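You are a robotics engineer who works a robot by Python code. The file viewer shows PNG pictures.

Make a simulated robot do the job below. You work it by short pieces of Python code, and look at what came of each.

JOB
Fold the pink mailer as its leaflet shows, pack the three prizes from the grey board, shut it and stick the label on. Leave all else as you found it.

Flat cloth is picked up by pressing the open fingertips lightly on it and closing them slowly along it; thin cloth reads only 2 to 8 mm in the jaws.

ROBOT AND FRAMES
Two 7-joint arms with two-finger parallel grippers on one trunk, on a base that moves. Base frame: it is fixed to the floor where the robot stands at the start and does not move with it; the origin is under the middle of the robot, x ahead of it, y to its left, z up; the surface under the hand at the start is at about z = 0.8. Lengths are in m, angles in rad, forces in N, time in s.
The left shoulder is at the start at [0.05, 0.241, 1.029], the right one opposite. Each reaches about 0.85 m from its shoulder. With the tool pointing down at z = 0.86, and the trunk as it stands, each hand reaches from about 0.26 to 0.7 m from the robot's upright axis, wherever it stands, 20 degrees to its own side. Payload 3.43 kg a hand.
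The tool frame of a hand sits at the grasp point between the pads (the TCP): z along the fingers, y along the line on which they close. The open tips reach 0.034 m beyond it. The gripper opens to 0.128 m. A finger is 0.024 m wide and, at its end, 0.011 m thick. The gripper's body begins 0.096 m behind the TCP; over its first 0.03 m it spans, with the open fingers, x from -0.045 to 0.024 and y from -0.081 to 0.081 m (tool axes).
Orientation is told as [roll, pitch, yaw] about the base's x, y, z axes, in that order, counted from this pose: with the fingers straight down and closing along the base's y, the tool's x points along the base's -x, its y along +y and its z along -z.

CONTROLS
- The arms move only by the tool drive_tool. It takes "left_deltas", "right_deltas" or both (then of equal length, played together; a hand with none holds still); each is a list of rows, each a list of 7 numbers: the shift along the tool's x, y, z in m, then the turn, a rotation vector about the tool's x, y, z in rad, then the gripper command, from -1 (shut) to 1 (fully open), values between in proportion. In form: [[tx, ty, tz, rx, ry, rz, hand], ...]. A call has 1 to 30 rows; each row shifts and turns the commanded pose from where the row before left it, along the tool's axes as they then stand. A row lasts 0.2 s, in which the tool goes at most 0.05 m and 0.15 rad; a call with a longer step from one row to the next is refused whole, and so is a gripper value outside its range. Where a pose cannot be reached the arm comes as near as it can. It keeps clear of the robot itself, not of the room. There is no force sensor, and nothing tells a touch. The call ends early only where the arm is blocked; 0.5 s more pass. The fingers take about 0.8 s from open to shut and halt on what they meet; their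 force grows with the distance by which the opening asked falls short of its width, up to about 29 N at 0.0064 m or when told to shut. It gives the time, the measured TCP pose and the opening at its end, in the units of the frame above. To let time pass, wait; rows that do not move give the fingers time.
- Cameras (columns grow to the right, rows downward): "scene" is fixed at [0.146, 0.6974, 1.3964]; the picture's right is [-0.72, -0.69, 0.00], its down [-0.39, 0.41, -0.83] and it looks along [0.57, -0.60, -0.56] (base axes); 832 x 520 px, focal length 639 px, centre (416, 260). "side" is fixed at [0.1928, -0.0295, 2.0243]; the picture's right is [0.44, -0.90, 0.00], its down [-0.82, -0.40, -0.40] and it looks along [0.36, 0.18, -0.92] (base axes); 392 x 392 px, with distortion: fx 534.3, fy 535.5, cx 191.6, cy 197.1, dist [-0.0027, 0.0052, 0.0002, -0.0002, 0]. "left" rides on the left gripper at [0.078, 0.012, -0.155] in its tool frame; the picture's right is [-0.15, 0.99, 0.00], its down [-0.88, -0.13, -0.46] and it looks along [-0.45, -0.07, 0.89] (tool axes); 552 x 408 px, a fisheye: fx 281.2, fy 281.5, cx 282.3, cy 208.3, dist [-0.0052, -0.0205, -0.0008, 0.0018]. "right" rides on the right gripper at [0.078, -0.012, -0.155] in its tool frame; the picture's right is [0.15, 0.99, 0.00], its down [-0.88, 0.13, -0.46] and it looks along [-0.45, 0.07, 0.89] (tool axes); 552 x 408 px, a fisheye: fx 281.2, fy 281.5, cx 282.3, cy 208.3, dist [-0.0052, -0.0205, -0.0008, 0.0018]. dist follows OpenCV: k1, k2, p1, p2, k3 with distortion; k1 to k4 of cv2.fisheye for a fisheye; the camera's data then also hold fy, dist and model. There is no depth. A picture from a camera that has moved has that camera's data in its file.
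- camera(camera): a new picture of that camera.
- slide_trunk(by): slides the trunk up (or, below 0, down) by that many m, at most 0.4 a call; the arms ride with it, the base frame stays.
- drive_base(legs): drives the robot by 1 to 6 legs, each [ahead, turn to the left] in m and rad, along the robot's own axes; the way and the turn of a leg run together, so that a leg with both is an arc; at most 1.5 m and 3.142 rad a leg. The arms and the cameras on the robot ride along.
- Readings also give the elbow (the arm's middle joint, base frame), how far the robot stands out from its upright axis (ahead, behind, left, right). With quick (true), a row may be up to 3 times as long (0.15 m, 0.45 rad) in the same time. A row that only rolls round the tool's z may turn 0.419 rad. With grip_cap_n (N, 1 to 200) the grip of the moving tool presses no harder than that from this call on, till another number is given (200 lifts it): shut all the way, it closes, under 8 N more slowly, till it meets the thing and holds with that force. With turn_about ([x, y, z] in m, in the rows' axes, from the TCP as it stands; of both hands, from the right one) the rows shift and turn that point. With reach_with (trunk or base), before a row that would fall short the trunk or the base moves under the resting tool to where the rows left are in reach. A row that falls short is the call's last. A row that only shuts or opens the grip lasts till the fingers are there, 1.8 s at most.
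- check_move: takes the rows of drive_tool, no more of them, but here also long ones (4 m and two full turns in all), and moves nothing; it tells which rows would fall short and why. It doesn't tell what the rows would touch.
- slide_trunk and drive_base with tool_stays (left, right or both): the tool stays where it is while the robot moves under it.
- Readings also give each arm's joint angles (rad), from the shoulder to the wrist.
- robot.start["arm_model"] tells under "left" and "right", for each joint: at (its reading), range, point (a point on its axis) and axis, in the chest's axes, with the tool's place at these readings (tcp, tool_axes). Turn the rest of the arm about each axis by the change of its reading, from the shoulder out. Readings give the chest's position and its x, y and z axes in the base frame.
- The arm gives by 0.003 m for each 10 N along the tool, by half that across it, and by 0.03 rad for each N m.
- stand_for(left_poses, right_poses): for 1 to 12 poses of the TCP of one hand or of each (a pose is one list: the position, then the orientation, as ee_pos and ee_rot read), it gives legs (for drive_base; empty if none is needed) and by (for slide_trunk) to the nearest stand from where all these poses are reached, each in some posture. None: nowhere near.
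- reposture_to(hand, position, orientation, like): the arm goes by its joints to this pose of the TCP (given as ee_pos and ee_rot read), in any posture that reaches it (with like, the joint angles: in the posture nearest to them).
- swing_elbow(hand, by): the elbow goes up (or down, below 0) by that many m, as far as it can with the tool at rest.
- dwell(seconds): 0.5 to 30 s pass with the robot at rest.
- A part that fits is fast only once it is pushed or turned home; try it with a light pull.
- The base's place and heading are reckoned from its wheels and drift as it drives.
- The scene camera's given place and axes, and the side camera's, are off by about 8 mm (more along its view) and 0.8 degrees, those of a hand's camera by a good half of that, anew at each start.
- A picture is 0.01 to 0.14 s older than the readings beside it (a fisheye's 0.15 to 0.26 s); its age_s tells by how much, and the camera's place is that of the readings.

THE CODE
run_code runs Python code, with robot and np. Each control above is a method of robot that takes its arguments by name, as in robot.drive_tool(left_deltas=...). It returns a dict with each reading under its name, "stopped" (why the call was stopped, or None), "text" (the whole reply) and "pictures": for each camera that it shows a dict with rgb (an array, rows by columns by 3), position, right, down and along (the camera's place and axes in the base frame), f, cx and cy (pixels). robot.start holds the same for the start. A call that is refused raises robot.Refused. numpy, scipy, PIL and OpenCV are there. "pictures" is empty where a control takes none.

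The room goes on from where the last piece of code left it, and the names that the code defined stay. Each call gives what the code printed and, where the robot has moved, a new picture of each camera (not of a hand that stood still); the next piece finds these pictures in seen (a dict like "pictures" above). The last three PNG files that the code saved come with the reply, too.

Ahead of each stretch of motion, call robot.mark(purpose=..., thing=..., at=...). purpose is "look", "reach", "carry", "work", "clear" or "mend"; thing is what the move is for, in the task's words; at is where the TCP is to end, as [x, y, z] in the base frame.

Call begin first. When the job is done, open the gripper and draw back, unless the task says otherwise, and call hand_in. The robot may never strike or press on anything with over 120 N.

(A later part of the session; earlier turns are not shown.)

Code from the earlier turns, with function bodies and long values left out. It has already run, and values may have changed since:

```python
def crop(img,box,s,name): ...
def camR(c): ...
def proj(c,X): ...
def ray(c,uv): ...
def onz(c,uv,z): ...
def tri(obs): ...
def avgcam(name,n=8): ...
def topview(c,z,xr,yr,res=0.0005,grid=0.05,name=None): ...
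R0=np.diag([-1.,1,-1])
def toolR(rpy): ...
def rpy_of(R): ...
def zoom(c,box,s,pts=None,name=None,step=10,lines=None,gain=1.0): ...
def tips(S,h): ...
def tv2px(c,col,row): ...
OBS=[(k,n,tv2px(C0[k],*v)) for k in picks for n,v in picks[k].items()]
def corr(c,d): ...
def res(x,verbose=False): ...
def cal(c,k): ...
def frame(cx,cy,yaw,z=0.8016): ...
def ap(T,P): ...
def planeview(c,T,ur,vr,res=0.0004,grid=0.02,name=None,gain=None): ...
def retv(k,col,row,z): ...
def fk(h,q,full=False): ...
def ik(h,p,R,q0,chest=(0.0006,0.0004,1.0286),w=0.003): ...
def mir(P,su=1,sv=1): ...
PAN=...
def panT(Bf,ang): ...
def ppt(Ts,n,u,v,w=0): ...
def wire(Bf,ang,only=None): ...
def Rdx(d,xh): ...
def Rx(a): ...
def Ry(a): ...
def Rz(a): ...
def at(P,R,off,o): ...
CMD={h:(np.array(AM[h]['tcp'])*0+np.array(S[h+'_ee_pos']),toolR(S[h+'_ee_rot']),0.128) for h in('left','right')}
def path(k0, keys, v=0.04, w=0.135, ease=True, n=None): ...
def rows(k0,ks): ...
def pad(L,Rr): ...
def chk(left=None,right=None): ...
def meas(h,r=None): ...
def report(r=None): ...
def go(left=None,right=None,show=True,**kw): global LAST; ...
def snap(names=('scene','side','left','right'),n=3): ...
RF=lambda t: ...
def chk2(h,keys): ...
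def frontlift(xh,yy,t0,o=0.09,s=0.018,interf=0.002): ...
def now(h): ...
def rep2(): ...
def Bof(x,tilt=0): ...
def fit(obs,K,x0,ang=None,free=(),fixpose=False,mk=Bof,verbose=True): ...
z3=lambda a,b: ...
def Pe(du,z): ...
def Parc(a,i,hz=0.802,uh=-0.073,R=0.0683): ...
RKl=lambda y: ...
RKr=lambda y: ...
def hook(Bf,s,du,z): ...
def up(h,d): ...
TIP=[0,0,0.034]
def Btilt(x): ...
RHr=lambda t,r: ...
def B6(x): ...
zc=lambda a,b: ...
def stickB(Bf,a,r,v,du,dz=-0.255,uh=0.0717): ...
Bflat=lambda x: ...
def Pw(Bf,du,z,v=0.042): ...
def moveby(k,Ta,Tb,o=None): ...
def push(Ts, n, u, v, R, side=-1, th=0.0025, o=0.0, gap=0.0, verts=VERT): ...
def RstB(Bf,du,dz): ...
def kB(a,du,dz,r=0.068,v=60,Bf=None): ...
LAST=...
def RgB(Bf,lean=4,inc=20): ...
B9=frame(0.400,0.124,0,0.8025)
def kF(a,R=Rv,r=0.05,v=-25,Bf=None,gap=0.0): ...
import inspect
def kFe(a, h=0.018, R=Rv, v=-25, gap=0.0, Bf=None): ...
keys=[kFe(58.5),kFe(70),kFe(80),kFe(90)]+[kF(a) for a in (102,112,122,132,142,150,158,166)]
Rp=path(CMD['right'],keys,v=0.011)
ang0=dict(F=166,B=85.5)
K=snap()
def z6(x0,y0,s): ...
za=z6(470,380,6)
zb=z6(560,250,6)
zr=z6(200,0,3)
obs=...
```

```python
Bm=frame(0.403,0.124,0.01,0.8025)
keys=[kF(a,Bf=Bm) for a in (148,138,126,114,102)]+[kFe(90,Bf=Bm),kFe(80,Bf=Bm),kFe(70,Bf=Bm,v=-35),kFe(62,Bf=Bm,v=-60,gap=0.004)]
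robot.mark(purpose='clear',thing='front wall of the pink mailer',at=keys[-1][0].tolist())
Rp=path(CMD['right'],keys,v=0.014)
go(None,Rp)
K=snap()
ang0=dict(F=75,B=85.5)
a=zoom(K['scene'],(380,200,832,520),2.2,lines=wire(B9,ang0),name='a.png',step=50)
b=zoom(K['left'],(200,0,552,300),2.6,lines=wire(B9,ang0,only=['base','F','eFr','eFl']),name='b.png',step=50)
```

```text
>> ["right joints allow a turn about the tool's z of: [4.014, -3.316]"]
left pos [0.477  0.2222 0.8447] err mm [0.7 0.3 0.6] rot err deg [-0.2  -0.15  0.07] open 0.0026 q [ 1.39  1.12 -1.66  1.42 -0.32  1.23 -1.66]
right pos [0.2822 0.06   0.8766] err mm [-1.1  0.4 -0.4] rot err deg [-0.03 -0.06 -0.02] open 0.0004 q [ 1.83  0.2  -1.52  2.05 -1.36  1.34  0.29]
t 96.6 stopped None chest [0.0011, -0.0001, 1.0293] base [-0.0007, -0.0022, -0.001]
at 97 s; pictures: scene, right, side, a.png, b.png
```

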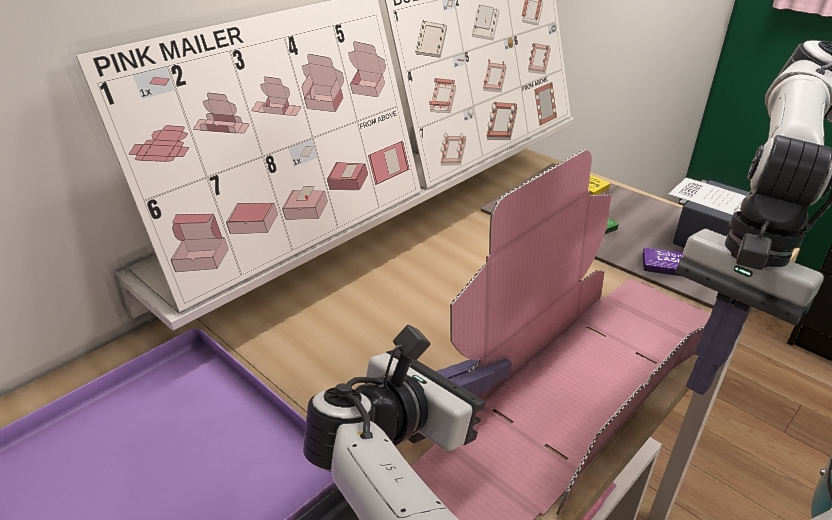

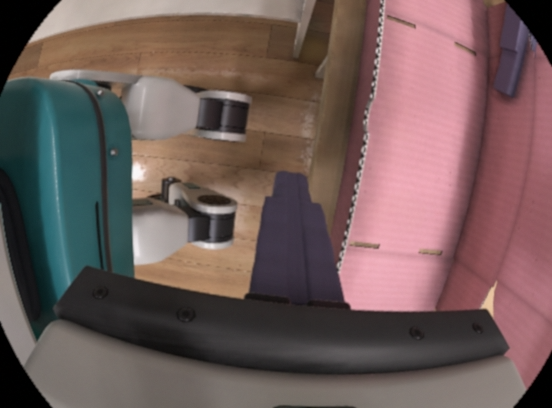

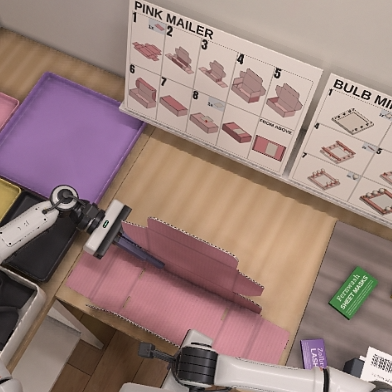

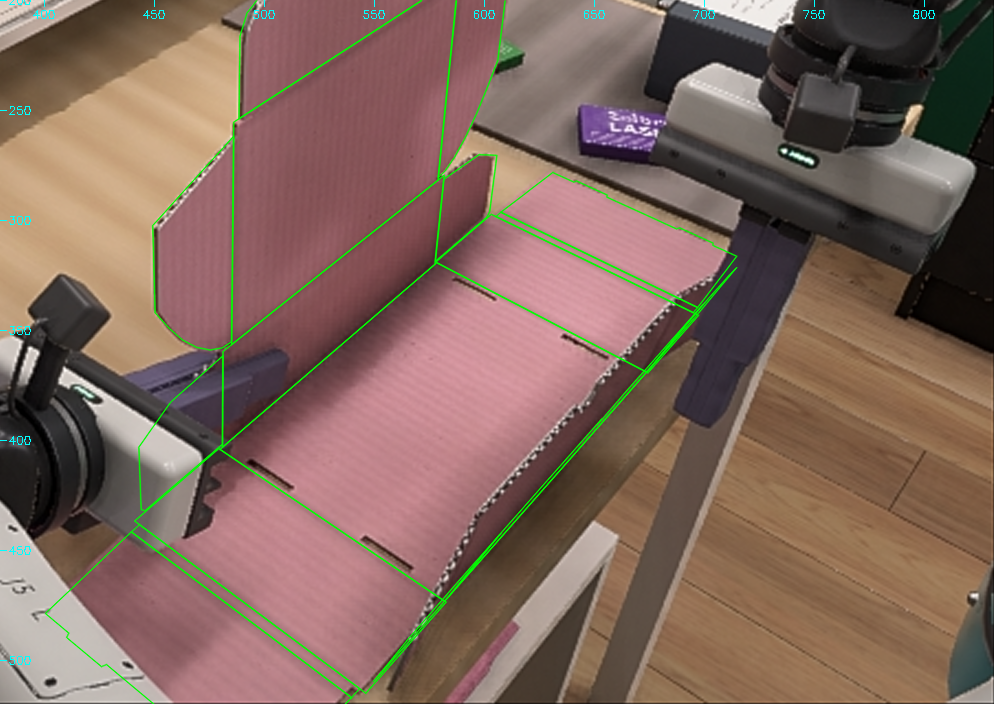

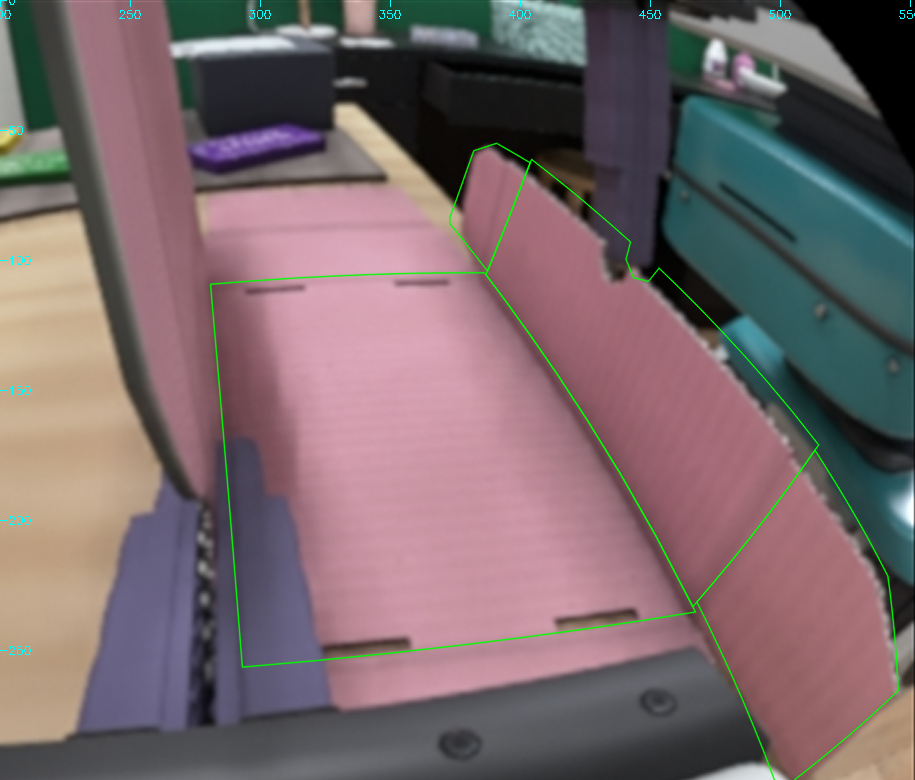

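```python
a=zoom(K['scene'],(540,400,660,520),7,name='a.png',step=10)
b=zoom(K['scene'],(620,290,740,410),7,name='b.png',step=10)
c=zoom(K['left'],(360,40,552,310),3.5,name='c.png',step=20)
```

```text
at 97 s; pictures: a.png, b.png, c.png
```

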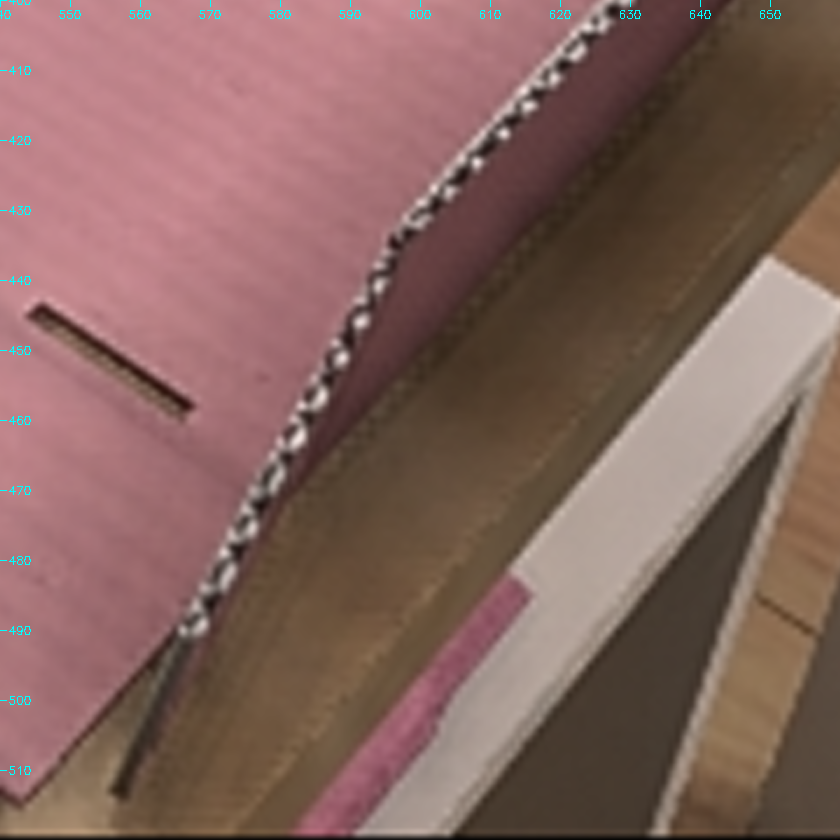

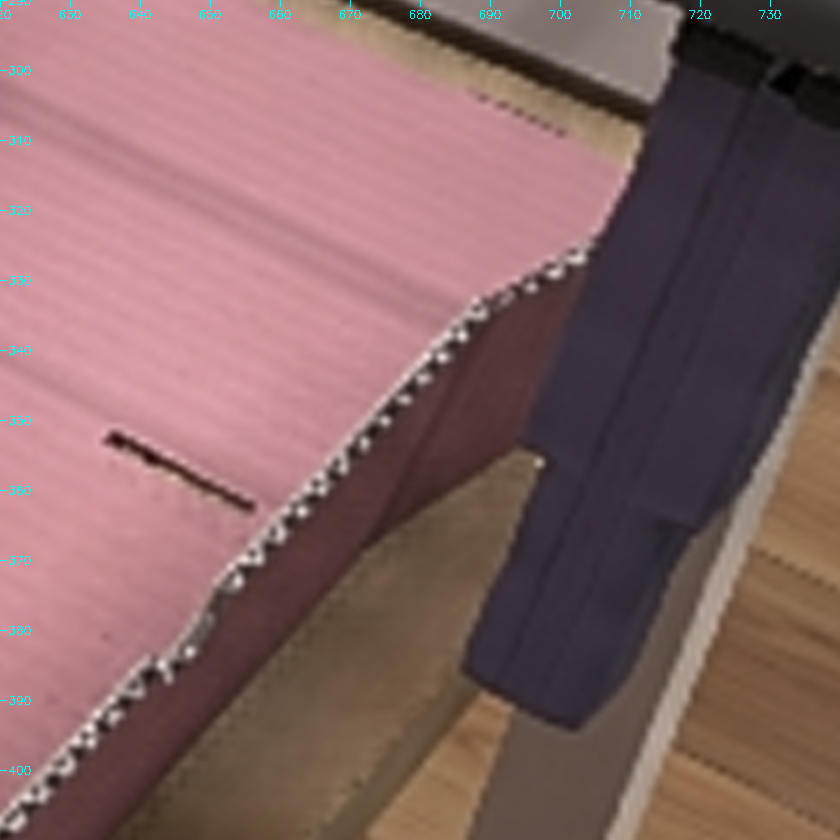

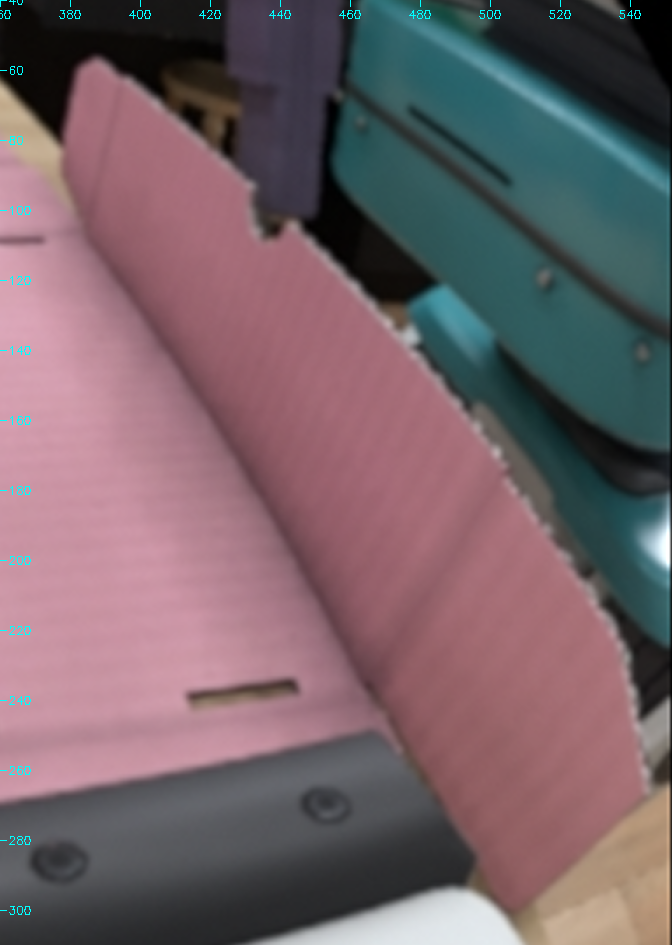

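```python
za=z6(540,400,7); zb=z6(620,290,7); zl=z6(360,40,3.5)
obs=[('scene','base',-25,106.2,za(33,312)),('scene','base',-50,106.2,za(190,413)),
('scene','base',-25,-106.2,zb(108,437)),('scene','base',-50,-106.2,zb(253,508)),
('scene','Sl',-72.5,181.5,za(22,803)),
('scene','F',-140,109.3,za(400,238)),('scene','F',-140,11,zb(150,660)),('scene','F',-140,-11,zb(228,582)),('scene','F',-140,-109.3,zb(478,308)),
('scene','eFl',-122,177,za(190,630)),('scene','eFl',-75,176,za(120,795)),
('left','F',-140,11,zl(292,222)),('left','F',-140,-11,zl(252,186)),('left','F',-140,-109.3,zl(125,77)),('left','F',-140,109.3,zl(503,462)),
('left','eFl',-122,177,zl(648,785)),('left','eFl',-75,176,zl(514,912)),('left','eFr',-122,-177,zl(80,65)),('left','eFr',-75,-176,zl(63,165))]
x,a=fit(obs,K,[0.40,0.124,0.0],dict(F=80,eFl=-5,eFr=-5),free=('F','eFl','eFr'),mk=Bflat)
```

```text
pose [0.4027 0.1251 0.001 ] {'F': np.float64(83.9), 'eFl': np.float64(-9.9), 'eFr': np.float64(-10.0)} res [1.6, 0.9, -2.1, -1.0, 1.0, 0.6, -2.3, -0.4, 0.3, -0.6, -0.4, -0.4, 1.0, -0.8, -0.9, 0.2, 0.8, -1.7, -0.5, 1.1, -0.8, 1.9, -0.1, -1.8, 0.3, -1.7, -0.2, -1.9, 1.1, -1.3, 1.0, 0.4, -0.2, -0.1, 0.3, -0.3, -0.1, -0.8]
at 97 s; pictures: none, as the robot has not moved
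```

```python
B10=frame(0.4027,0.1251,0.001,0.8025)
def RR(lam,t=0,yaw=0): return Ry(-t)@Rx(lam)@Rz(yaw)@R0
def kEF(phi,Fa,R,r=48,h=28,gap=0.0,Bf=None,n='eFr'):
    s=-1 if n[-1]=='r' else 1
    return push(panT(B10 if Bf is None else Bf,{'F':Fa,n:phi}),n,-71.7-h,s*(109.3+r),R,gap=gap)
keysF=[kEF(-10,84,RR(12,0,-90),gap=0.006),kEF(10,88,RR(12,0,-78)),kEF(30,89,RR(12,0,-60)),kEF(50,89,RR(12,0,-42)),kEF(70,88,RR(12,0,-25)),kEF(90,85,RR(12,0,-10)),
       kEF(110,81,RR(12,0,0)),kEF(130,78,RR(12,0,0)),kEF(150,76,RR(12,0,0))]
for k in keysF: print((k[0]+k[1]@TIP).round(4))
Rp=path(CMD['right'],keysF,v=0.02)
chk(None,Rp)
```

```text
[ 0.2873 -0.0258  0.826 ]
[ 0.3181 -0.0352  0.8301]
[ 0.34   -0.0343  0.8307]
[ 0.358  -0.0263  0.831 ]
[ 0.3704 -0.014   0.8319]
[3.765e-01 6.000e-04 8.346e-01]
[0.3769 0.0166 0.8381]
[0.3725 0.0328 0.8399]
[0.3623 0.0486 0.8391]
20 rows: every row is in reach
at 97 s; pictures: scene, side
```

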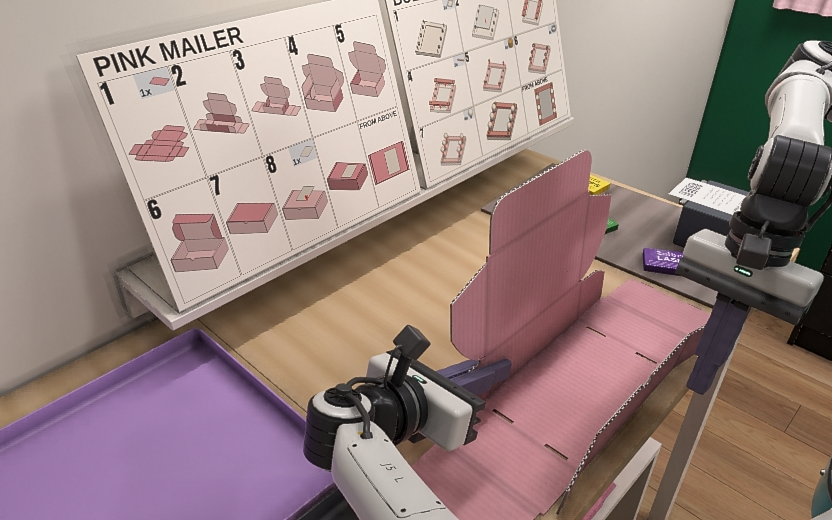

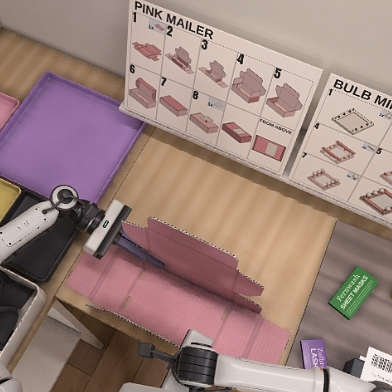

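```python
keysF=[kEF(-10,84,RR(12,0,-90),gap=0.004),kEF(10,88,RR(12,0,-78),h=24),kEF(30,89,RR(12,0,-60),h=24),kEF(50,89,RR(12,0,-42),h=24),kEF(70,88,RR(12,0,-25),h=23),kEF(90,85,RR(12,0,-10),h=21),
       kEF(110,81,RR(12,0,0),h=18),kEF(130,78,RR(12,0,0),h=16),kEF(150,77,RR(12,0,0),h=18)]
robot.mark(purpose='work',thing='front right ear of the pink mailer',at=keysF[-1][0].tolist())
Rp=path(CMD['right'],keysF,v=0.016)
go(None,Rp)
K=snap()
ang0=dict(F=77,B=88,eFr=150,eFl=-10)
a=zoom(K['scene'],(480,230,760,480),3.5,lines=wire(B10,ang0,only=['base','F','eFr','eFl','eBr','Sr','Ir']),name='a.png',step=50)
b=zoom(K['left'],(240,20,480,220),4,lines=wire(B10,ang0,only=['base','F','eFr','eFl']),name='b.png',step=50)
```

```text
>> ["right joints allow a turn about the tool's z of: [5.585, -1.396]"]
left pos [0.4769 0.2226 0.8446] err mm [0.6 0.7 0.5] rot err deg [-0.03 -0.1  -0.22] open 0.0026 q [ 1.39  1.12 -1.66  1.41 -0.32  1.24 -1.66]
right pos [0.365  0.0431 0.8619] err mm [-0.2  1.6 -0.2] rot err deg [-0.31  0.    0.  ] open 0.0004 q [ 1.69  0.27 -1.49  1.85 -1.43  1.44 -1.55]
t 101.3 stopped None chest [0.0012, -0.0001, 1.0293] base [-0.0007, -0.0022, -0.001]
at 101 s; pictures: scene, right, side, a.png, b.png
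```

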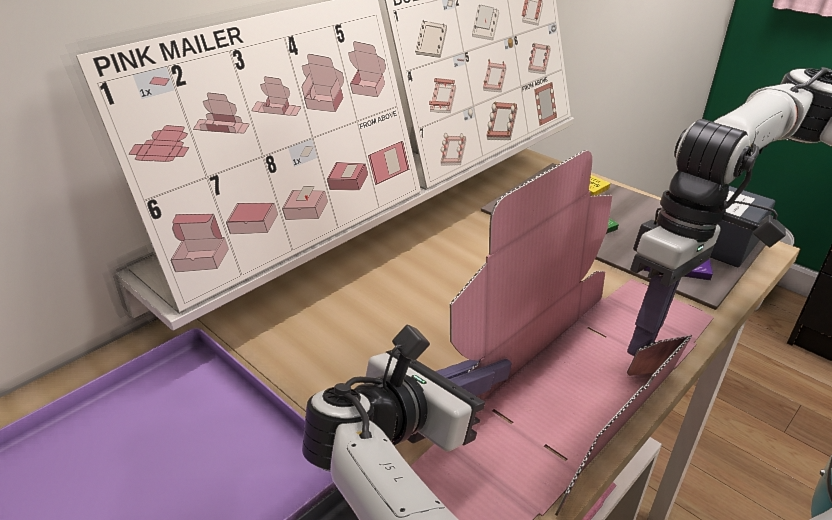

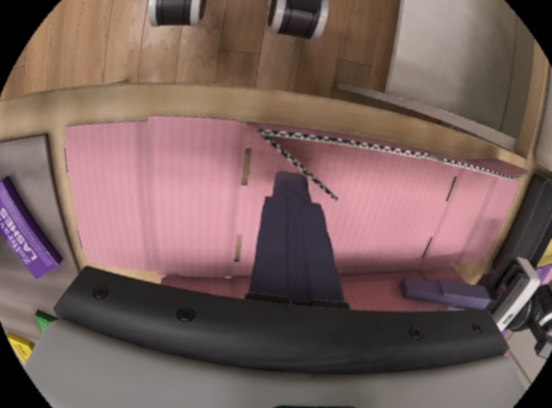

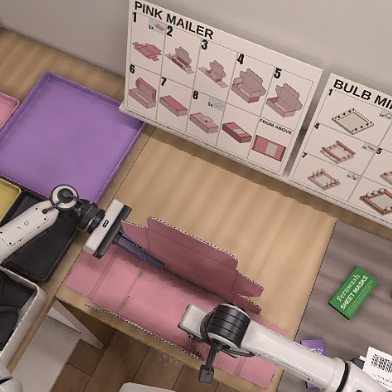

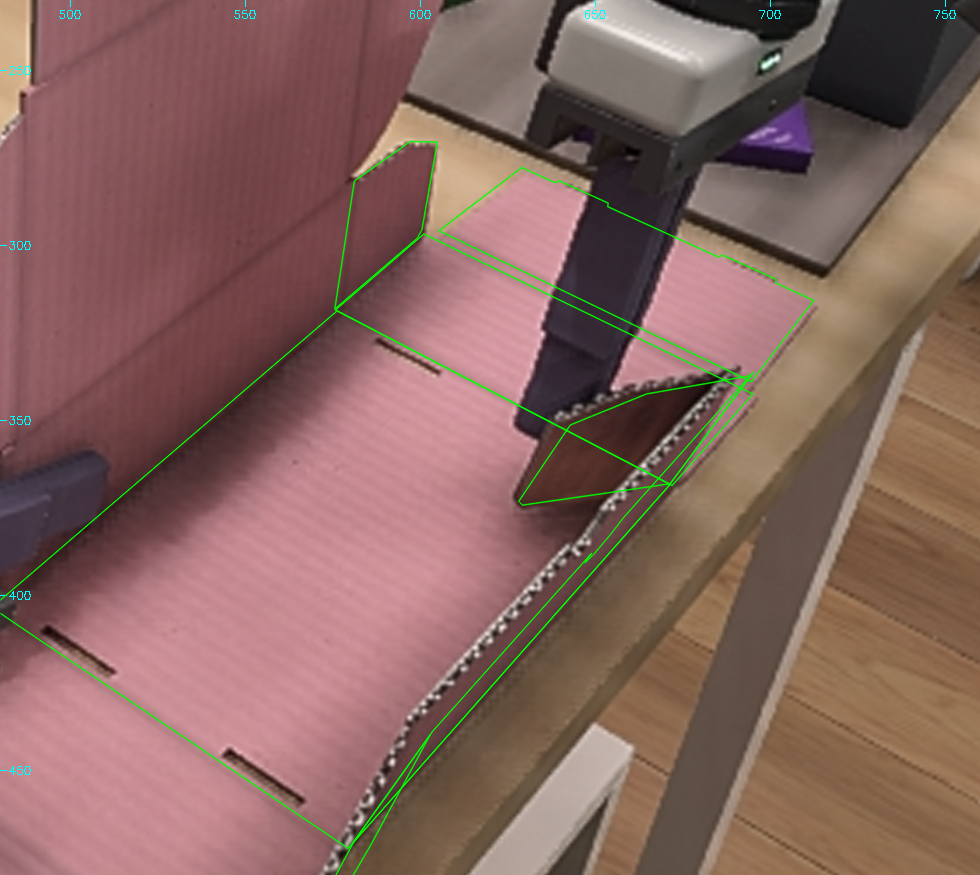

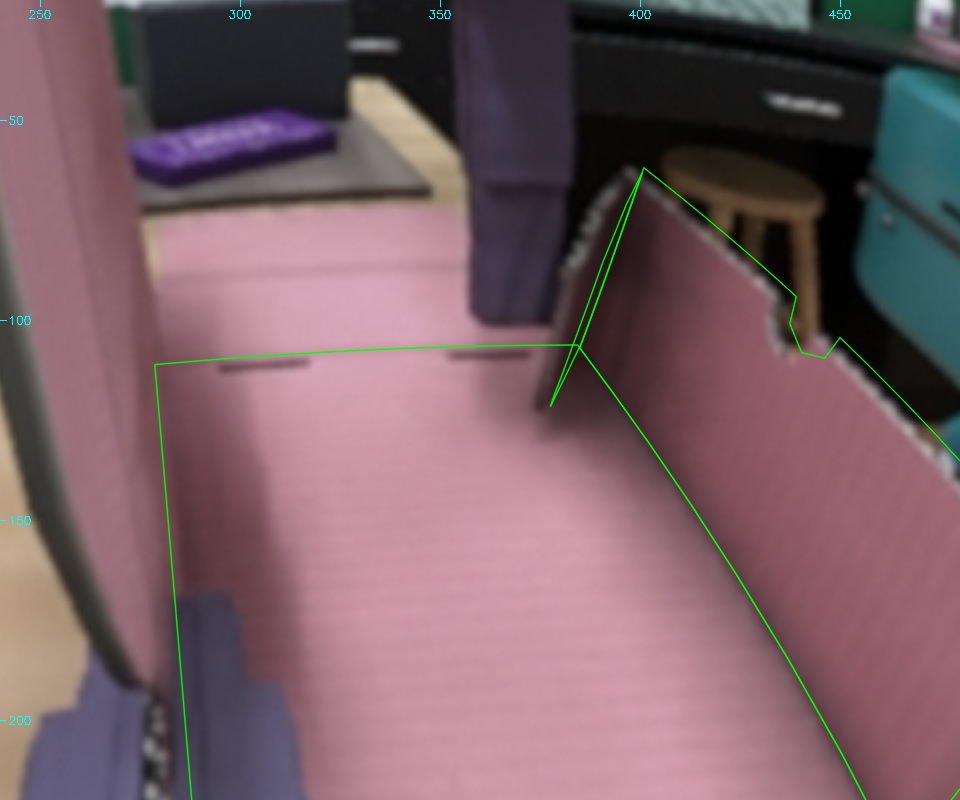

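```python
def boxpts(x0,x1,y0,y1,z0,z1,d=0.006):
    xs=np.linspace(x0,x1,max(2,int(abs(x1-x0)/d)+2)); ys=np.linspace(y0,y1,max(2,int(abs(y1-y0)/d)+2)); zs=np.linspace(z0,z1,max(2,int(abs(z1-z0)/d)+2))
    G=np.array(np.meshgrid(xs,ys,zs,indexing='ij')).reshape(3,-1).T
    m=(np.isin(G[:,0],[xs[0],xs[-1]])|np.isin(G[:,1],[ys[0],ys[-1]])|np.isin(G[:,2],[zs[0],zs[-1]])); return G[m]
BODY=np.vstack([boxpts(-0.045,0.024,-0.081,0.081,-0.126,-0.096),boxpts(-0.045,0.035,-0.081,0.081,-0.165,-0.126)])
WR=np.array([[0.048*np.cos(a),0.048*np.sin(a),z] for a in np.linspace(0,2*np.pi,24,endpoint=False) for z in np.arange(-0.165,-0.31,-0.01)])
def handpts(k,h='right'):
    p,R,o=k; o=o/2; cy=-0.012 if h=='right' else 0.012
    f={}
    for s,nm in((1,'f+'),(-1,'f-')):
        f[nm]=np.vstack([boxpts(-0.012,0.012,s*o,s*(o+0.011),-0.006,0.034,0.003),boxpts(-0.014,0.014,s*o,s*(o+0.019),-0.05,-0.006,0.004),boxpts(-0.016,0.016,s*o,s*(o+0.026),-0.096,-0.05,0.005)])
    f['body']=BODY; f['wrist']=WR; f['cam']=np.vstack([boxpts(0.055,0.105,cy-0.022,cy+0.022,-0.195,-0.15),boxpts(0.03,0.08,cy-0.012,cy+0.012,-0.21,-0.18)])
    return {n:q@R.T+p for n,q in f.items()}
from matplotlib.path import Path as MPath
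def pdist(P,T,poly):
    Q=(P-T[:3,3])@T[:3,:3]; poly=np.array(poly)/1000
    ins=MPath(poly).contains_points(Q[:,:2]); A=poly; Bq=np.roll(poly,-1,0); E=Bq-A
    t=np.clip(((Q[:,None,:2]-A)*E).sum(2)/(E*E).sum(1),0,1); d2=np.linalg.norm(Q[:,None,:2]-A-t[...,None]*E,axis=2).min(1); d2[ins]=0
    return np.hypot(d2,Q[:,2])
OBS={'table':(0.306,1.0,-0.40,0.388,0.75,0.801),'board':(0.34,0.77,-0.40,-0.14,0.8,0.807),'disp':(0.352,0.515,-0.385,-0.265,0.8,0.895),'purple':(0.37,0.49,-0.26,-0.16,0.8,0.823),
     'trays':(0.31,1.0,0.408,0.9,0.78,0.827),'basket':(-0.2,0.315,0.398,0.9,0.7,0.875),'shelf':(0.755,1.0,-0.6,0.6,0.88,1.3)}
def bdist(P,b):
    lo=np.array(b[0::2]); hi=np.array(b[1::2]); d=np.maximum(np.maximum(lo-P,P-hi),0); o=np.linalg.norm(d,axis=1)
    ins=np.minimum(P-lo,hi-P).min(1); return np.where(o>0,o,-ins)
def clear(k,h,Bf,ang,lim=0.012,skip=(),other=None):
    Ts=panT(Bf,ang); H=handpts(k,h); out=[]
    for hn,P in H.items():
        for n in PAN:
            if n in skip: continue
            d=pdist(P,Ts[n],PAN[n][2]).min()
            if d<lim: out.append(f'{hn}/{n}:{d*1000:.0f}')
        for n,b in OBS.items():
            d=bdist(P,b).min()
            if d<lim: out.append(f'{hn}/{n}:{d*1000:.0f}')
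    if other is not None:
        from scipy.spatial import cKDTree
        O=handpts(other,'left' if h=='right' else 'right')
        for on,Q in O.items():
            tr=cKDTree(Q)
            for hn,P in H.items():
                d=tr.query(P)[0].min()
                if d<max(lim,0.02): out.append(f'{hn}/other {on}:{d*1000:.0f}')
    return out
def kEB(phi,R,Ba=88,r=46,h=26,gap=0.0,Bf=None,n='eBr'):
    s=-1 if n[-1]=='r' else 1
    return push(panT(B10 if Bf is None else Bf,{'B':Ba,n:phi}),n,71.7+h,s*(109.3+r),R,gap=gap)
tipk=lambda k:(k[0]+k[1]@TIP)
keysT=[kEF(130,82,RR(12,0,0),h=20),kEF(108,83,RR(14,0,0),h=22),kEF(85,84,RR(18,0,0),h=24),at([0.40,-0.045,0.829],RR(30),TIP,0),at([0.455,-0.072,0.829],RR(40),TIP,0),at([0.492,-0.066,0.829],RR(40),TIP,0),kEB(0,RR(40),gap=0.004)]
angs=dict(F=84,B=88,eFr=80,eFl=-10)
for k in keysT[2:]: print(tipk(k).round(3),clear(k,'right',B10,angs))
print()
plan=[(0,40,0),(20,40,0),(40,40,3),(60,38,8),(80,34,12),(100,30,15),(120,28,15),(135,26,15),(150,25,15)]
keysB=[kEB(p,RR(l,t)) for p,l,t in plan]
for (p,l,t),k in zip(plan,keysB): print(p,tipk(k).round(3),clear(k,'right',B10,dict(angs,eBr=p)))
chk(None,path(CMD['right'],keysT+keysB[1:],v=0.02))
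```

```text
Traceback (most recent call last):
  File "code55", line 14, in <module>
    from matplotlib.path import Path as MPath
ModuleNotFoundError: No module named 'matplotlib'
at 101 s; pictures: none, as the robot has not moved
```

```python
def inpoly(Q,poly):
    x,y=Q[:,0:1],Q[:,1:2]; A=poly; Bq=np.roll(poly,-1,0)
    c=((A[:,1]>y)!=(Bq[:,1]>y))&(x<(Bq[:,0]-A[:,0])*(y-A[:,1])/(Bq[:,1]-A[:,1]+1e-15)+A[:,0]); return c.sum(1)%2==1
def pdist(P,T,poly):
    Q=(P-T[:3,3])@T[:3,:3]; poly=np.array(poly)/1000
    ins=inpoly(Q,poly); A=poly; Bq=np.roll(poly,-1,0); E=Bq-A
    t=np.clip(((Q[:,None,:2]-A)*E).sum(2)/(E*E).sum(1),0,1); d2=np.linalg.norm(Q[:,None,:2]-A-t[...,None]*E,axis=2).min(1); d2[ins]=0
    return np.hypot(d2,Q[:,2])
OBS={'table':(0.306,1.0,-0.40,0.388,0.75,0.801),'board':(0.34,0.77,-0.40,-0.14,0.8,0.807),'disp':(0.352,0.515,-0.385,-0.265,0.8,0.895),'purple':(0.37,0.49,-0.26,-0.16,0.8,0.823),
     'trays':(0.31,1.0,0.408,0.9,0.78,0.827),'basket':(-0.2,0.315,0.398,0.9,0.7,0.875),'shelf':(0.755,1.0,-0.6,0.6,0.88,1.3)}
def bdist(P,b):
    lo=np.array(b[0::2]); hi=np.array(b[1::2]); d=np.maximum(np.maximum(lo-P,P-hi),0); o=np.linalg.norm(d,axis=1)
    ins=np.minimum(P-lo,hi-P).min(1); return np.where(o>0,o,-ins)
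from scipy.spatial import cKDTree
def clear(k,h,Bf,ang,lim=0.012,skip=(),other=None):
    Ts=panT(Bf,ang); H=handpts(k,h); out=[]
    for hn,P in H.items():
        for n in PAN:
            if n in skip: continue
            d=pdist(P,Ts[n],PAN[n][2]).min()
            if d<lim: out.append(f'{hn}/{n}:{d*1000:.0f}')
        for n,b in OBS.items():
            if n in skip: continue
            d=bdist(P,b).min()
            if d<lim: out.append(f'{hn}/{n}:{d*1000:.0f}')
    if other is not None:
        O=handpts(other,'left' if h=='right' else 'right')
        for on,Q in O.items():
            tr=cKDTree(Q)
            for hn,P in H.items():
                d=tr.query(P,distance_upper_bound=0.05)[0].min()
                if d<max(lim,0.02): out.append(f'{hn}/other {on}:{d*1000:.0f}')
    return ' '.join(out)
def kEB(phi,R,Ba=88,r=46,h=26,gap=0.0,Bf=None,n='eBr'):
    s=-1 if n[-1]=='r' else 1
    return push(panT(B10 if Bf is None else Bf,{'B':Ba,n:phi}),n,71.7+h,s*(109.3+r),R,gap=gap)
tipk=lambda k:(k[0]+k[1]@TIP)
keysT=[kEF(130,82,RR(12,0,0),h=20),kEF(108,83,RR(14,0,0),h=22),kEF(85,84,RR(18,0,0),h=24),at([0.40,-0.045,0.829],RR(30),TIP,0),at([0.455,-0.072,0.829],RR(40),TIP,0),at([0.492,-0.066,0.829],RR(40),TIP,0),kEB(0,RR(40),gap=0.004)]
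angs=dict(F=84,B=88,eFr=80,eFl=-10)
for k in keysT[2:]: print(tipk(k).round(3),clear(k,'right',B10,angs))
print()
plan=[(0,40,0),(20,40,0),(40,40,3),(60,38,8),(80,34,12),(100,30,15),(120,28,15),(135,26,15),(150,25,15)]
keysB=[kEB(p,RR(l,t)) for p,l,t in plan]
for (p,l,t),k in zip(plan,keysB): print(p,tipk(k).round(3),clear(k,'right',B10,dict(angs,eBr=p)))
chk(None,path(CMD['right'],keysT+keysB[1:],v=0.02))
```

```text
[ 0.375 -0.002  0.831] f+/eFr:0 f-/eFr:8
[ 0.4   -0.045  0.829] 
[ 0.455 -0.072  0.829] 
[ 0.492 -0.066  0.829] f+/eBr:7
[ 0.495 -0.03   0.828] f+/eBr:7 f-/eBr:7

0 [ 0.491 -0.03   0.828] f+/eBr:3 f-/eBr:3
20 [ 0.476 -0.033  0.828] f+/eBr:2 f-/eBr:6
40 [ 0.459 -0.031  0.829] f+/eBr:3 f-/eBr:8
60 [ 0.444 -0.021  0.83 ] f+/eBr:3 f-/eBr:11
80 [ 0.433 -0.006  0.83 ] f+/eBr:2 f-/eBr:12
100 [0.428 0.01  0.83 ] f+/eBr:3 f-/eBr:12
120 [0.428 0.025 0.83 ] f+/eBr:3 f-/eBr:10
135 [0.431 0.037 0.83 ] f+/eBr:2 f-/eBr:9
150 [0.438 0.048 0.83 ] f+/eBr:3 f-/eBr:6
21 rows: every row is in reach
at 101 s; pictures: scene, side
```

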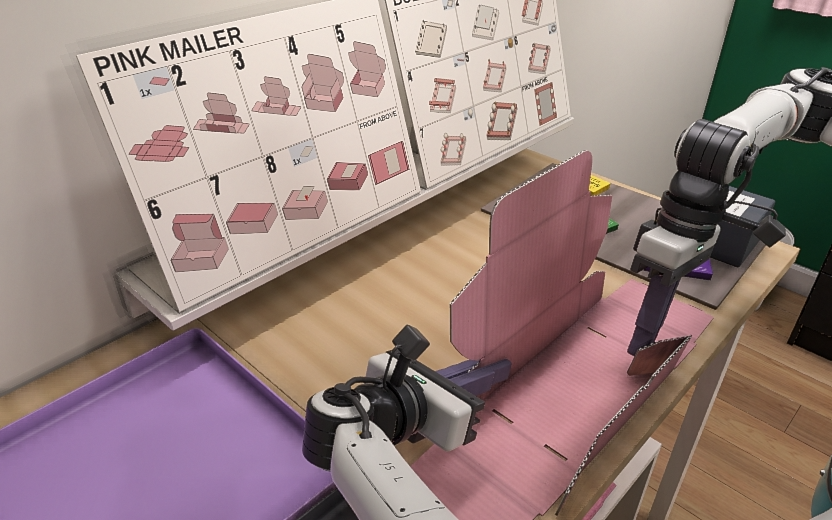

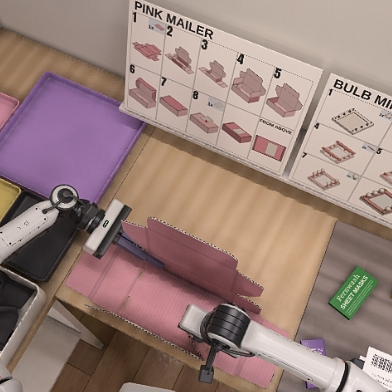

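```python
keysT=[kEF(130,82,RR(12,0,0),h=20),kEF(108,83,RR(14,0,0),h=22),kEF(85,84,RR(18,0,0),h=24),at([0.395,-0.042,0.829],RR(28),TIP,0),at([0.455,-0.074,0.829],RR(40),TIP,0),at([0.494,-0.068,0.829],RR(40),TIP,0),kEB(0,RR(40),gap=0.004)]
robot.mark(purpose='reach',thing='back right ear of the pink mailer',at=keysT[-1][0].tolist())
go(None,path(CMD['right'],keysT,v=0.022))
K=snap()
ang0=dict(F=84,B=88,eFr=82,eFl=-10)
a=zoom(K['scene'],(480,230,760,480),3.5,lines=wire(B10,ang0,only=['base','F','eFr','eFl','eBr','Sr','Ir']),name='a.png',step=50)
b=zoom(K['side'],(180,240,330,392),6,lines=wire(B10,ang0,only=['base','F','eFr','eFl','eBr']),name='b.png',step=50)
c=zoom(K['right'],(150,0,552,300),2.4,lines=wire(B10,ang0,only=['base','F','eFr','eFl','eBr']),name='c.png',step=50)
```

```text
>> ["right joints allow a turn about the tool's z of: [5.934, -0.698]"]
left pos [0.4767 0.2223 0.8446] err mm [0.4 0.4 0.5] rot err deg [-0.22 -0.05 -0.09] open 0.0026 q [ 1.39  1.12 -1.66  1.42 -0.32  1.23 -1.65]
right pos [ 0.4963 -0.052   0.8549] err mm [ 0.9 -0.   1.1] rot err deg [-0.47 -0.11  0.06] open 0.0004 q [ 1.42  0.69 -1.33  1.63 -1.25  1.18 -2.29]
t 104.3 stopped None chest [0.0006, -0.0006, 1.0301] base [-0.0007, -0.0022, -0.001]
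at 104 s; pictures: scene, right, side, a.png, b.png, c.png
```

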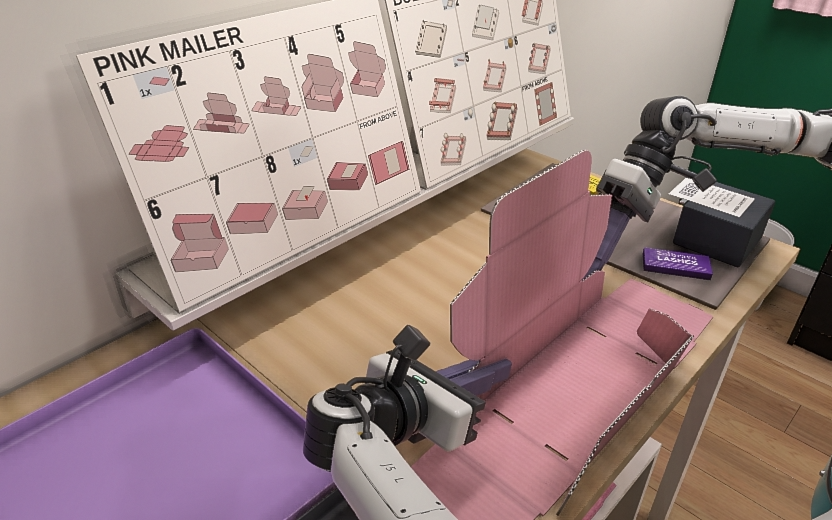

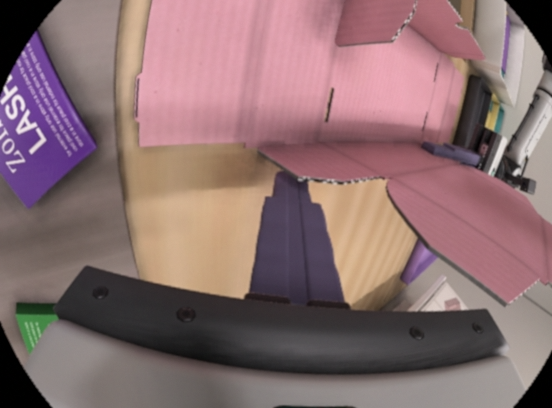

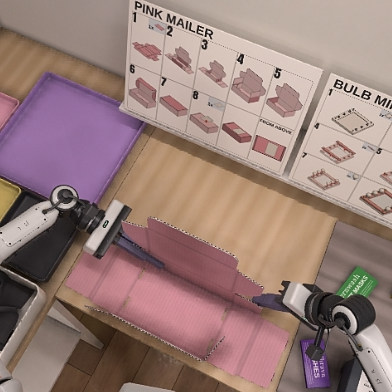

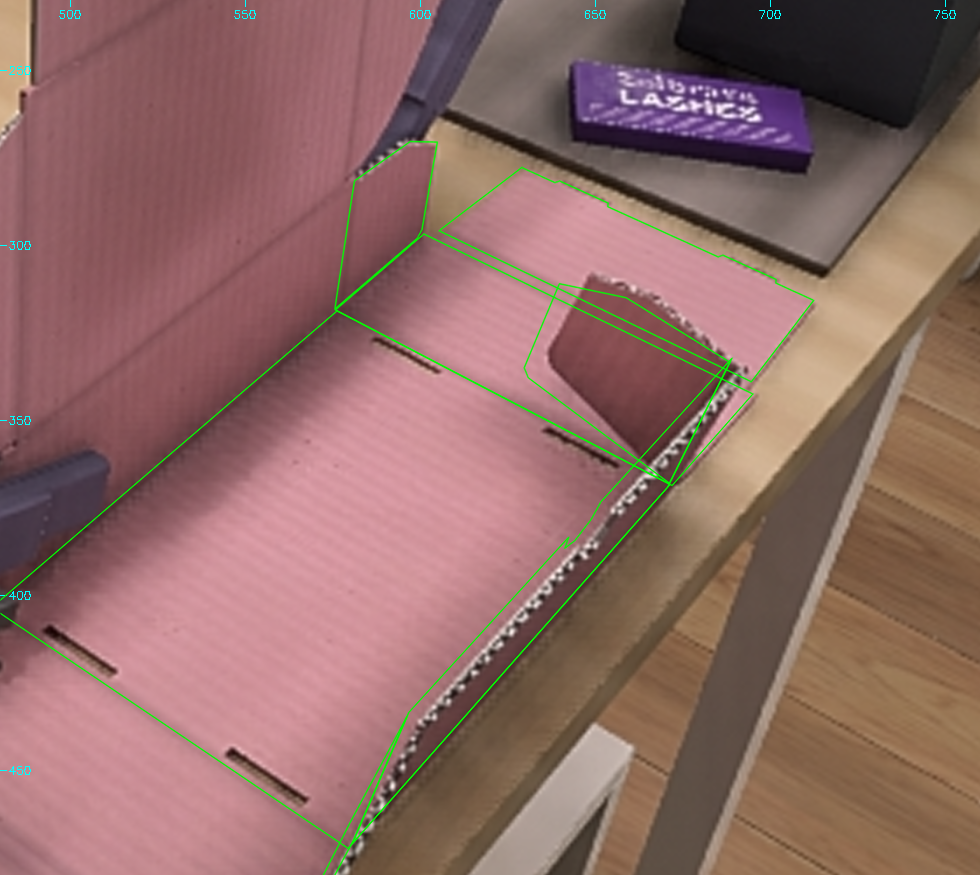

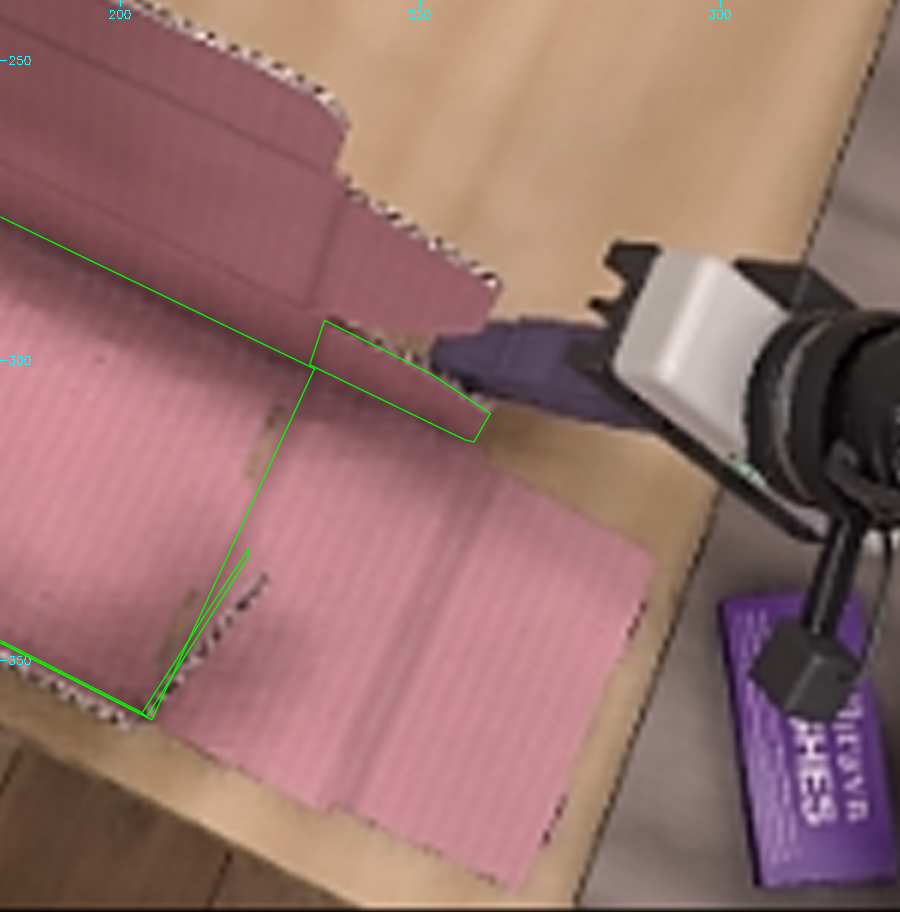

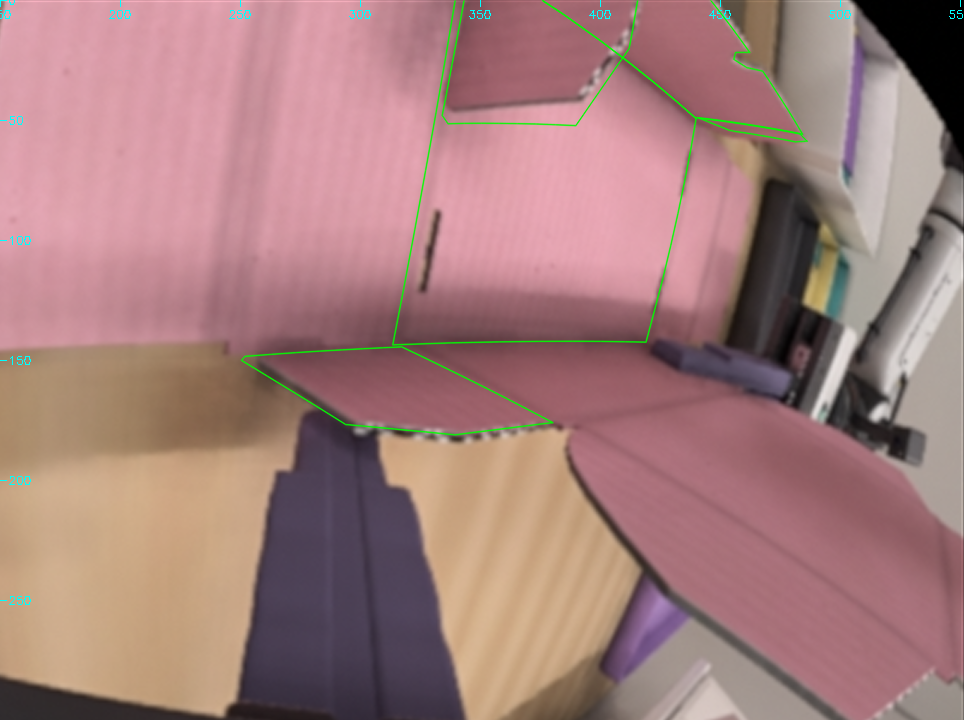

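```python
za=z6(480,230,3.5); zb=z6(180,240,6); zc_=z6(150,0,2.4)
obs=[('scene','eFr',-122,-177,za(592,275)),('scene','eFr',-75,-176,za(549,359)),('scene','F',-140,-109.3,za(742,372)),('scene','F',-140,109.3,za(420,722)),
('scene','F',-140,11,za(595,545)),('scene','F',-140,-11,za(617,508)),
('side','eFr',-122,-177,zb(266,575)),('side','F',-140,-109.3,zb(128,724)),
('right','eFr',-122,-177,zc_(582,97)),('right','eFr',-75,-176,zc_(450,108)),
('scene','base',-25,106.2,za(228,750)),('scene','base',-50,106.2,za(307,801)),('scene','base',-25,-106.2,za(545,429)),('scene','base',-50,-106.2,za(618,466)),
('scene','base',50,106.2,za(46,628)),('scene','base',25,106.2,za(115,672)),('scene','base',50,-106.2,za(374,338)),('scene','base',25,-106.2,za(440,372))]
x,a=fit(obs,K,[0.402,0.125,0.0],dict(F=80,eFr=75),free=('F','eFr'),mk=Bflat)
```

```text
pose [ 0.4024  0.1246 -0.0061] {'F': np.float64(79.4), 'eFr': np.float64(76.3)} res [-1.1, -0.3, -1.5, -0.2, 1.9, -1.1, 0.7, 0.4, -3.2, 0.8, -0.2, 1.2, -1.3, -0.2, 0.8, 1.0, -0.1, -0.4, -2.2, -0.6, 1.0, 0.8, -2.9, -1.1, 1.6, 0.8, -1.9, -0.6, 1.2, 0.5, -1.9, -0.8, 1.6, 0.9, -1.5, -0.5]
at 104 s; pictures: none, as the robot has not moved
```

```python
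plan=[(0,40,0),(20,40,0),(40,40,3),(60,38,8),(80,34,12),(100,30,15),(120,28,15),(135,26,15),(148,25,15),(159,25,15)]
keysB=[kEB(p,RR(l,t)) for p,l,t in plan]
angs=dict(F=80,B=88,eFr=76,eFl=-10)
for (p,l,t),k in zip(plan,keysB): print(p,tipk(k).round(3),clear(k,'right',B10,dict(angs,eBr=p)))
robot.mark(purpose='work',thing='back right ear of the pink mailer',at=keysB[-1][0].tolist())
go(None,path(CMD['right'],keysB,v=0.014))
K=snap(('scene','side','right'))
ang0=dict(angs,eBr=159)
a=zoom(K['scene'],(480,230,760,480),3.5,lines=wire(B10,ang0,only=['base','F','eFr','eFl','eBr','Sr','Ir']),name='a.png',step=50)
c=zoom(K['right'],(150,0,552,300),2.4,lines=wire(B10,ang0,only=['base','F','eFr','eFl','eBr']),name='c.png',step=50)
```

```text
0 [ 0.491 -0.03   0.828] f+/eBr:3 f-/eBr:3
20 [ 0.476 -0.033  0.828] f+/eBr:2 f-/eBr:6
40 [ 0.459 -0.031  0.829] f+/eBr:3 f-/eBr:8
60 [ 0.444 -0.021  0.83 ] f+/eBr:3 f-/eBr:11
80 [ 0.433 -0.006  0.83 ] f+/eBr:2 f-/eBr:12
100 [0.428 0.01  0.83 ] f+/eBr:3 f-/eBr:12
120 [0.428 0.025 0.83 ] f+/eBr:3 f-/eBr:10
135 [0.431 0.037 0.83 ] f+/eBr:2 f-/eBr:9
148 [0.437 0.046 0.83 ] f+/eBr:3 f-/eBr:7
159 [0.444 0.053 0.83 ] f+/eBr:3 f-/eBr:5
>> ["right joints allow a turn about the tool's z of: [5.061, -1.222]"]
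left pos [0.4766 0.2225 0.8446] err mm [0.3 0.6 0.5] rot err deg [-0.17  0.01  0.1 ] open 0.0026 q [ 1.39  1.12 -1.66  1.42 -0.32  1.23 -1.65]
right pos [0.4369 0.0389 0.8583] err mm [ 0.5  0.  -1. ] rot err deg [-0.02 -0.01  0.11] open 0.0004 q [ 1.59  0.44 -1.48  1.93 -1.73  1.21 -1.68]
t 106.9 stopped None chest [0.0, -0.0002, 1.0293] base [-0.0007, -0.0022, -0.001]
at 107 s; pictures: scene, right, side, a.png, c.png
```

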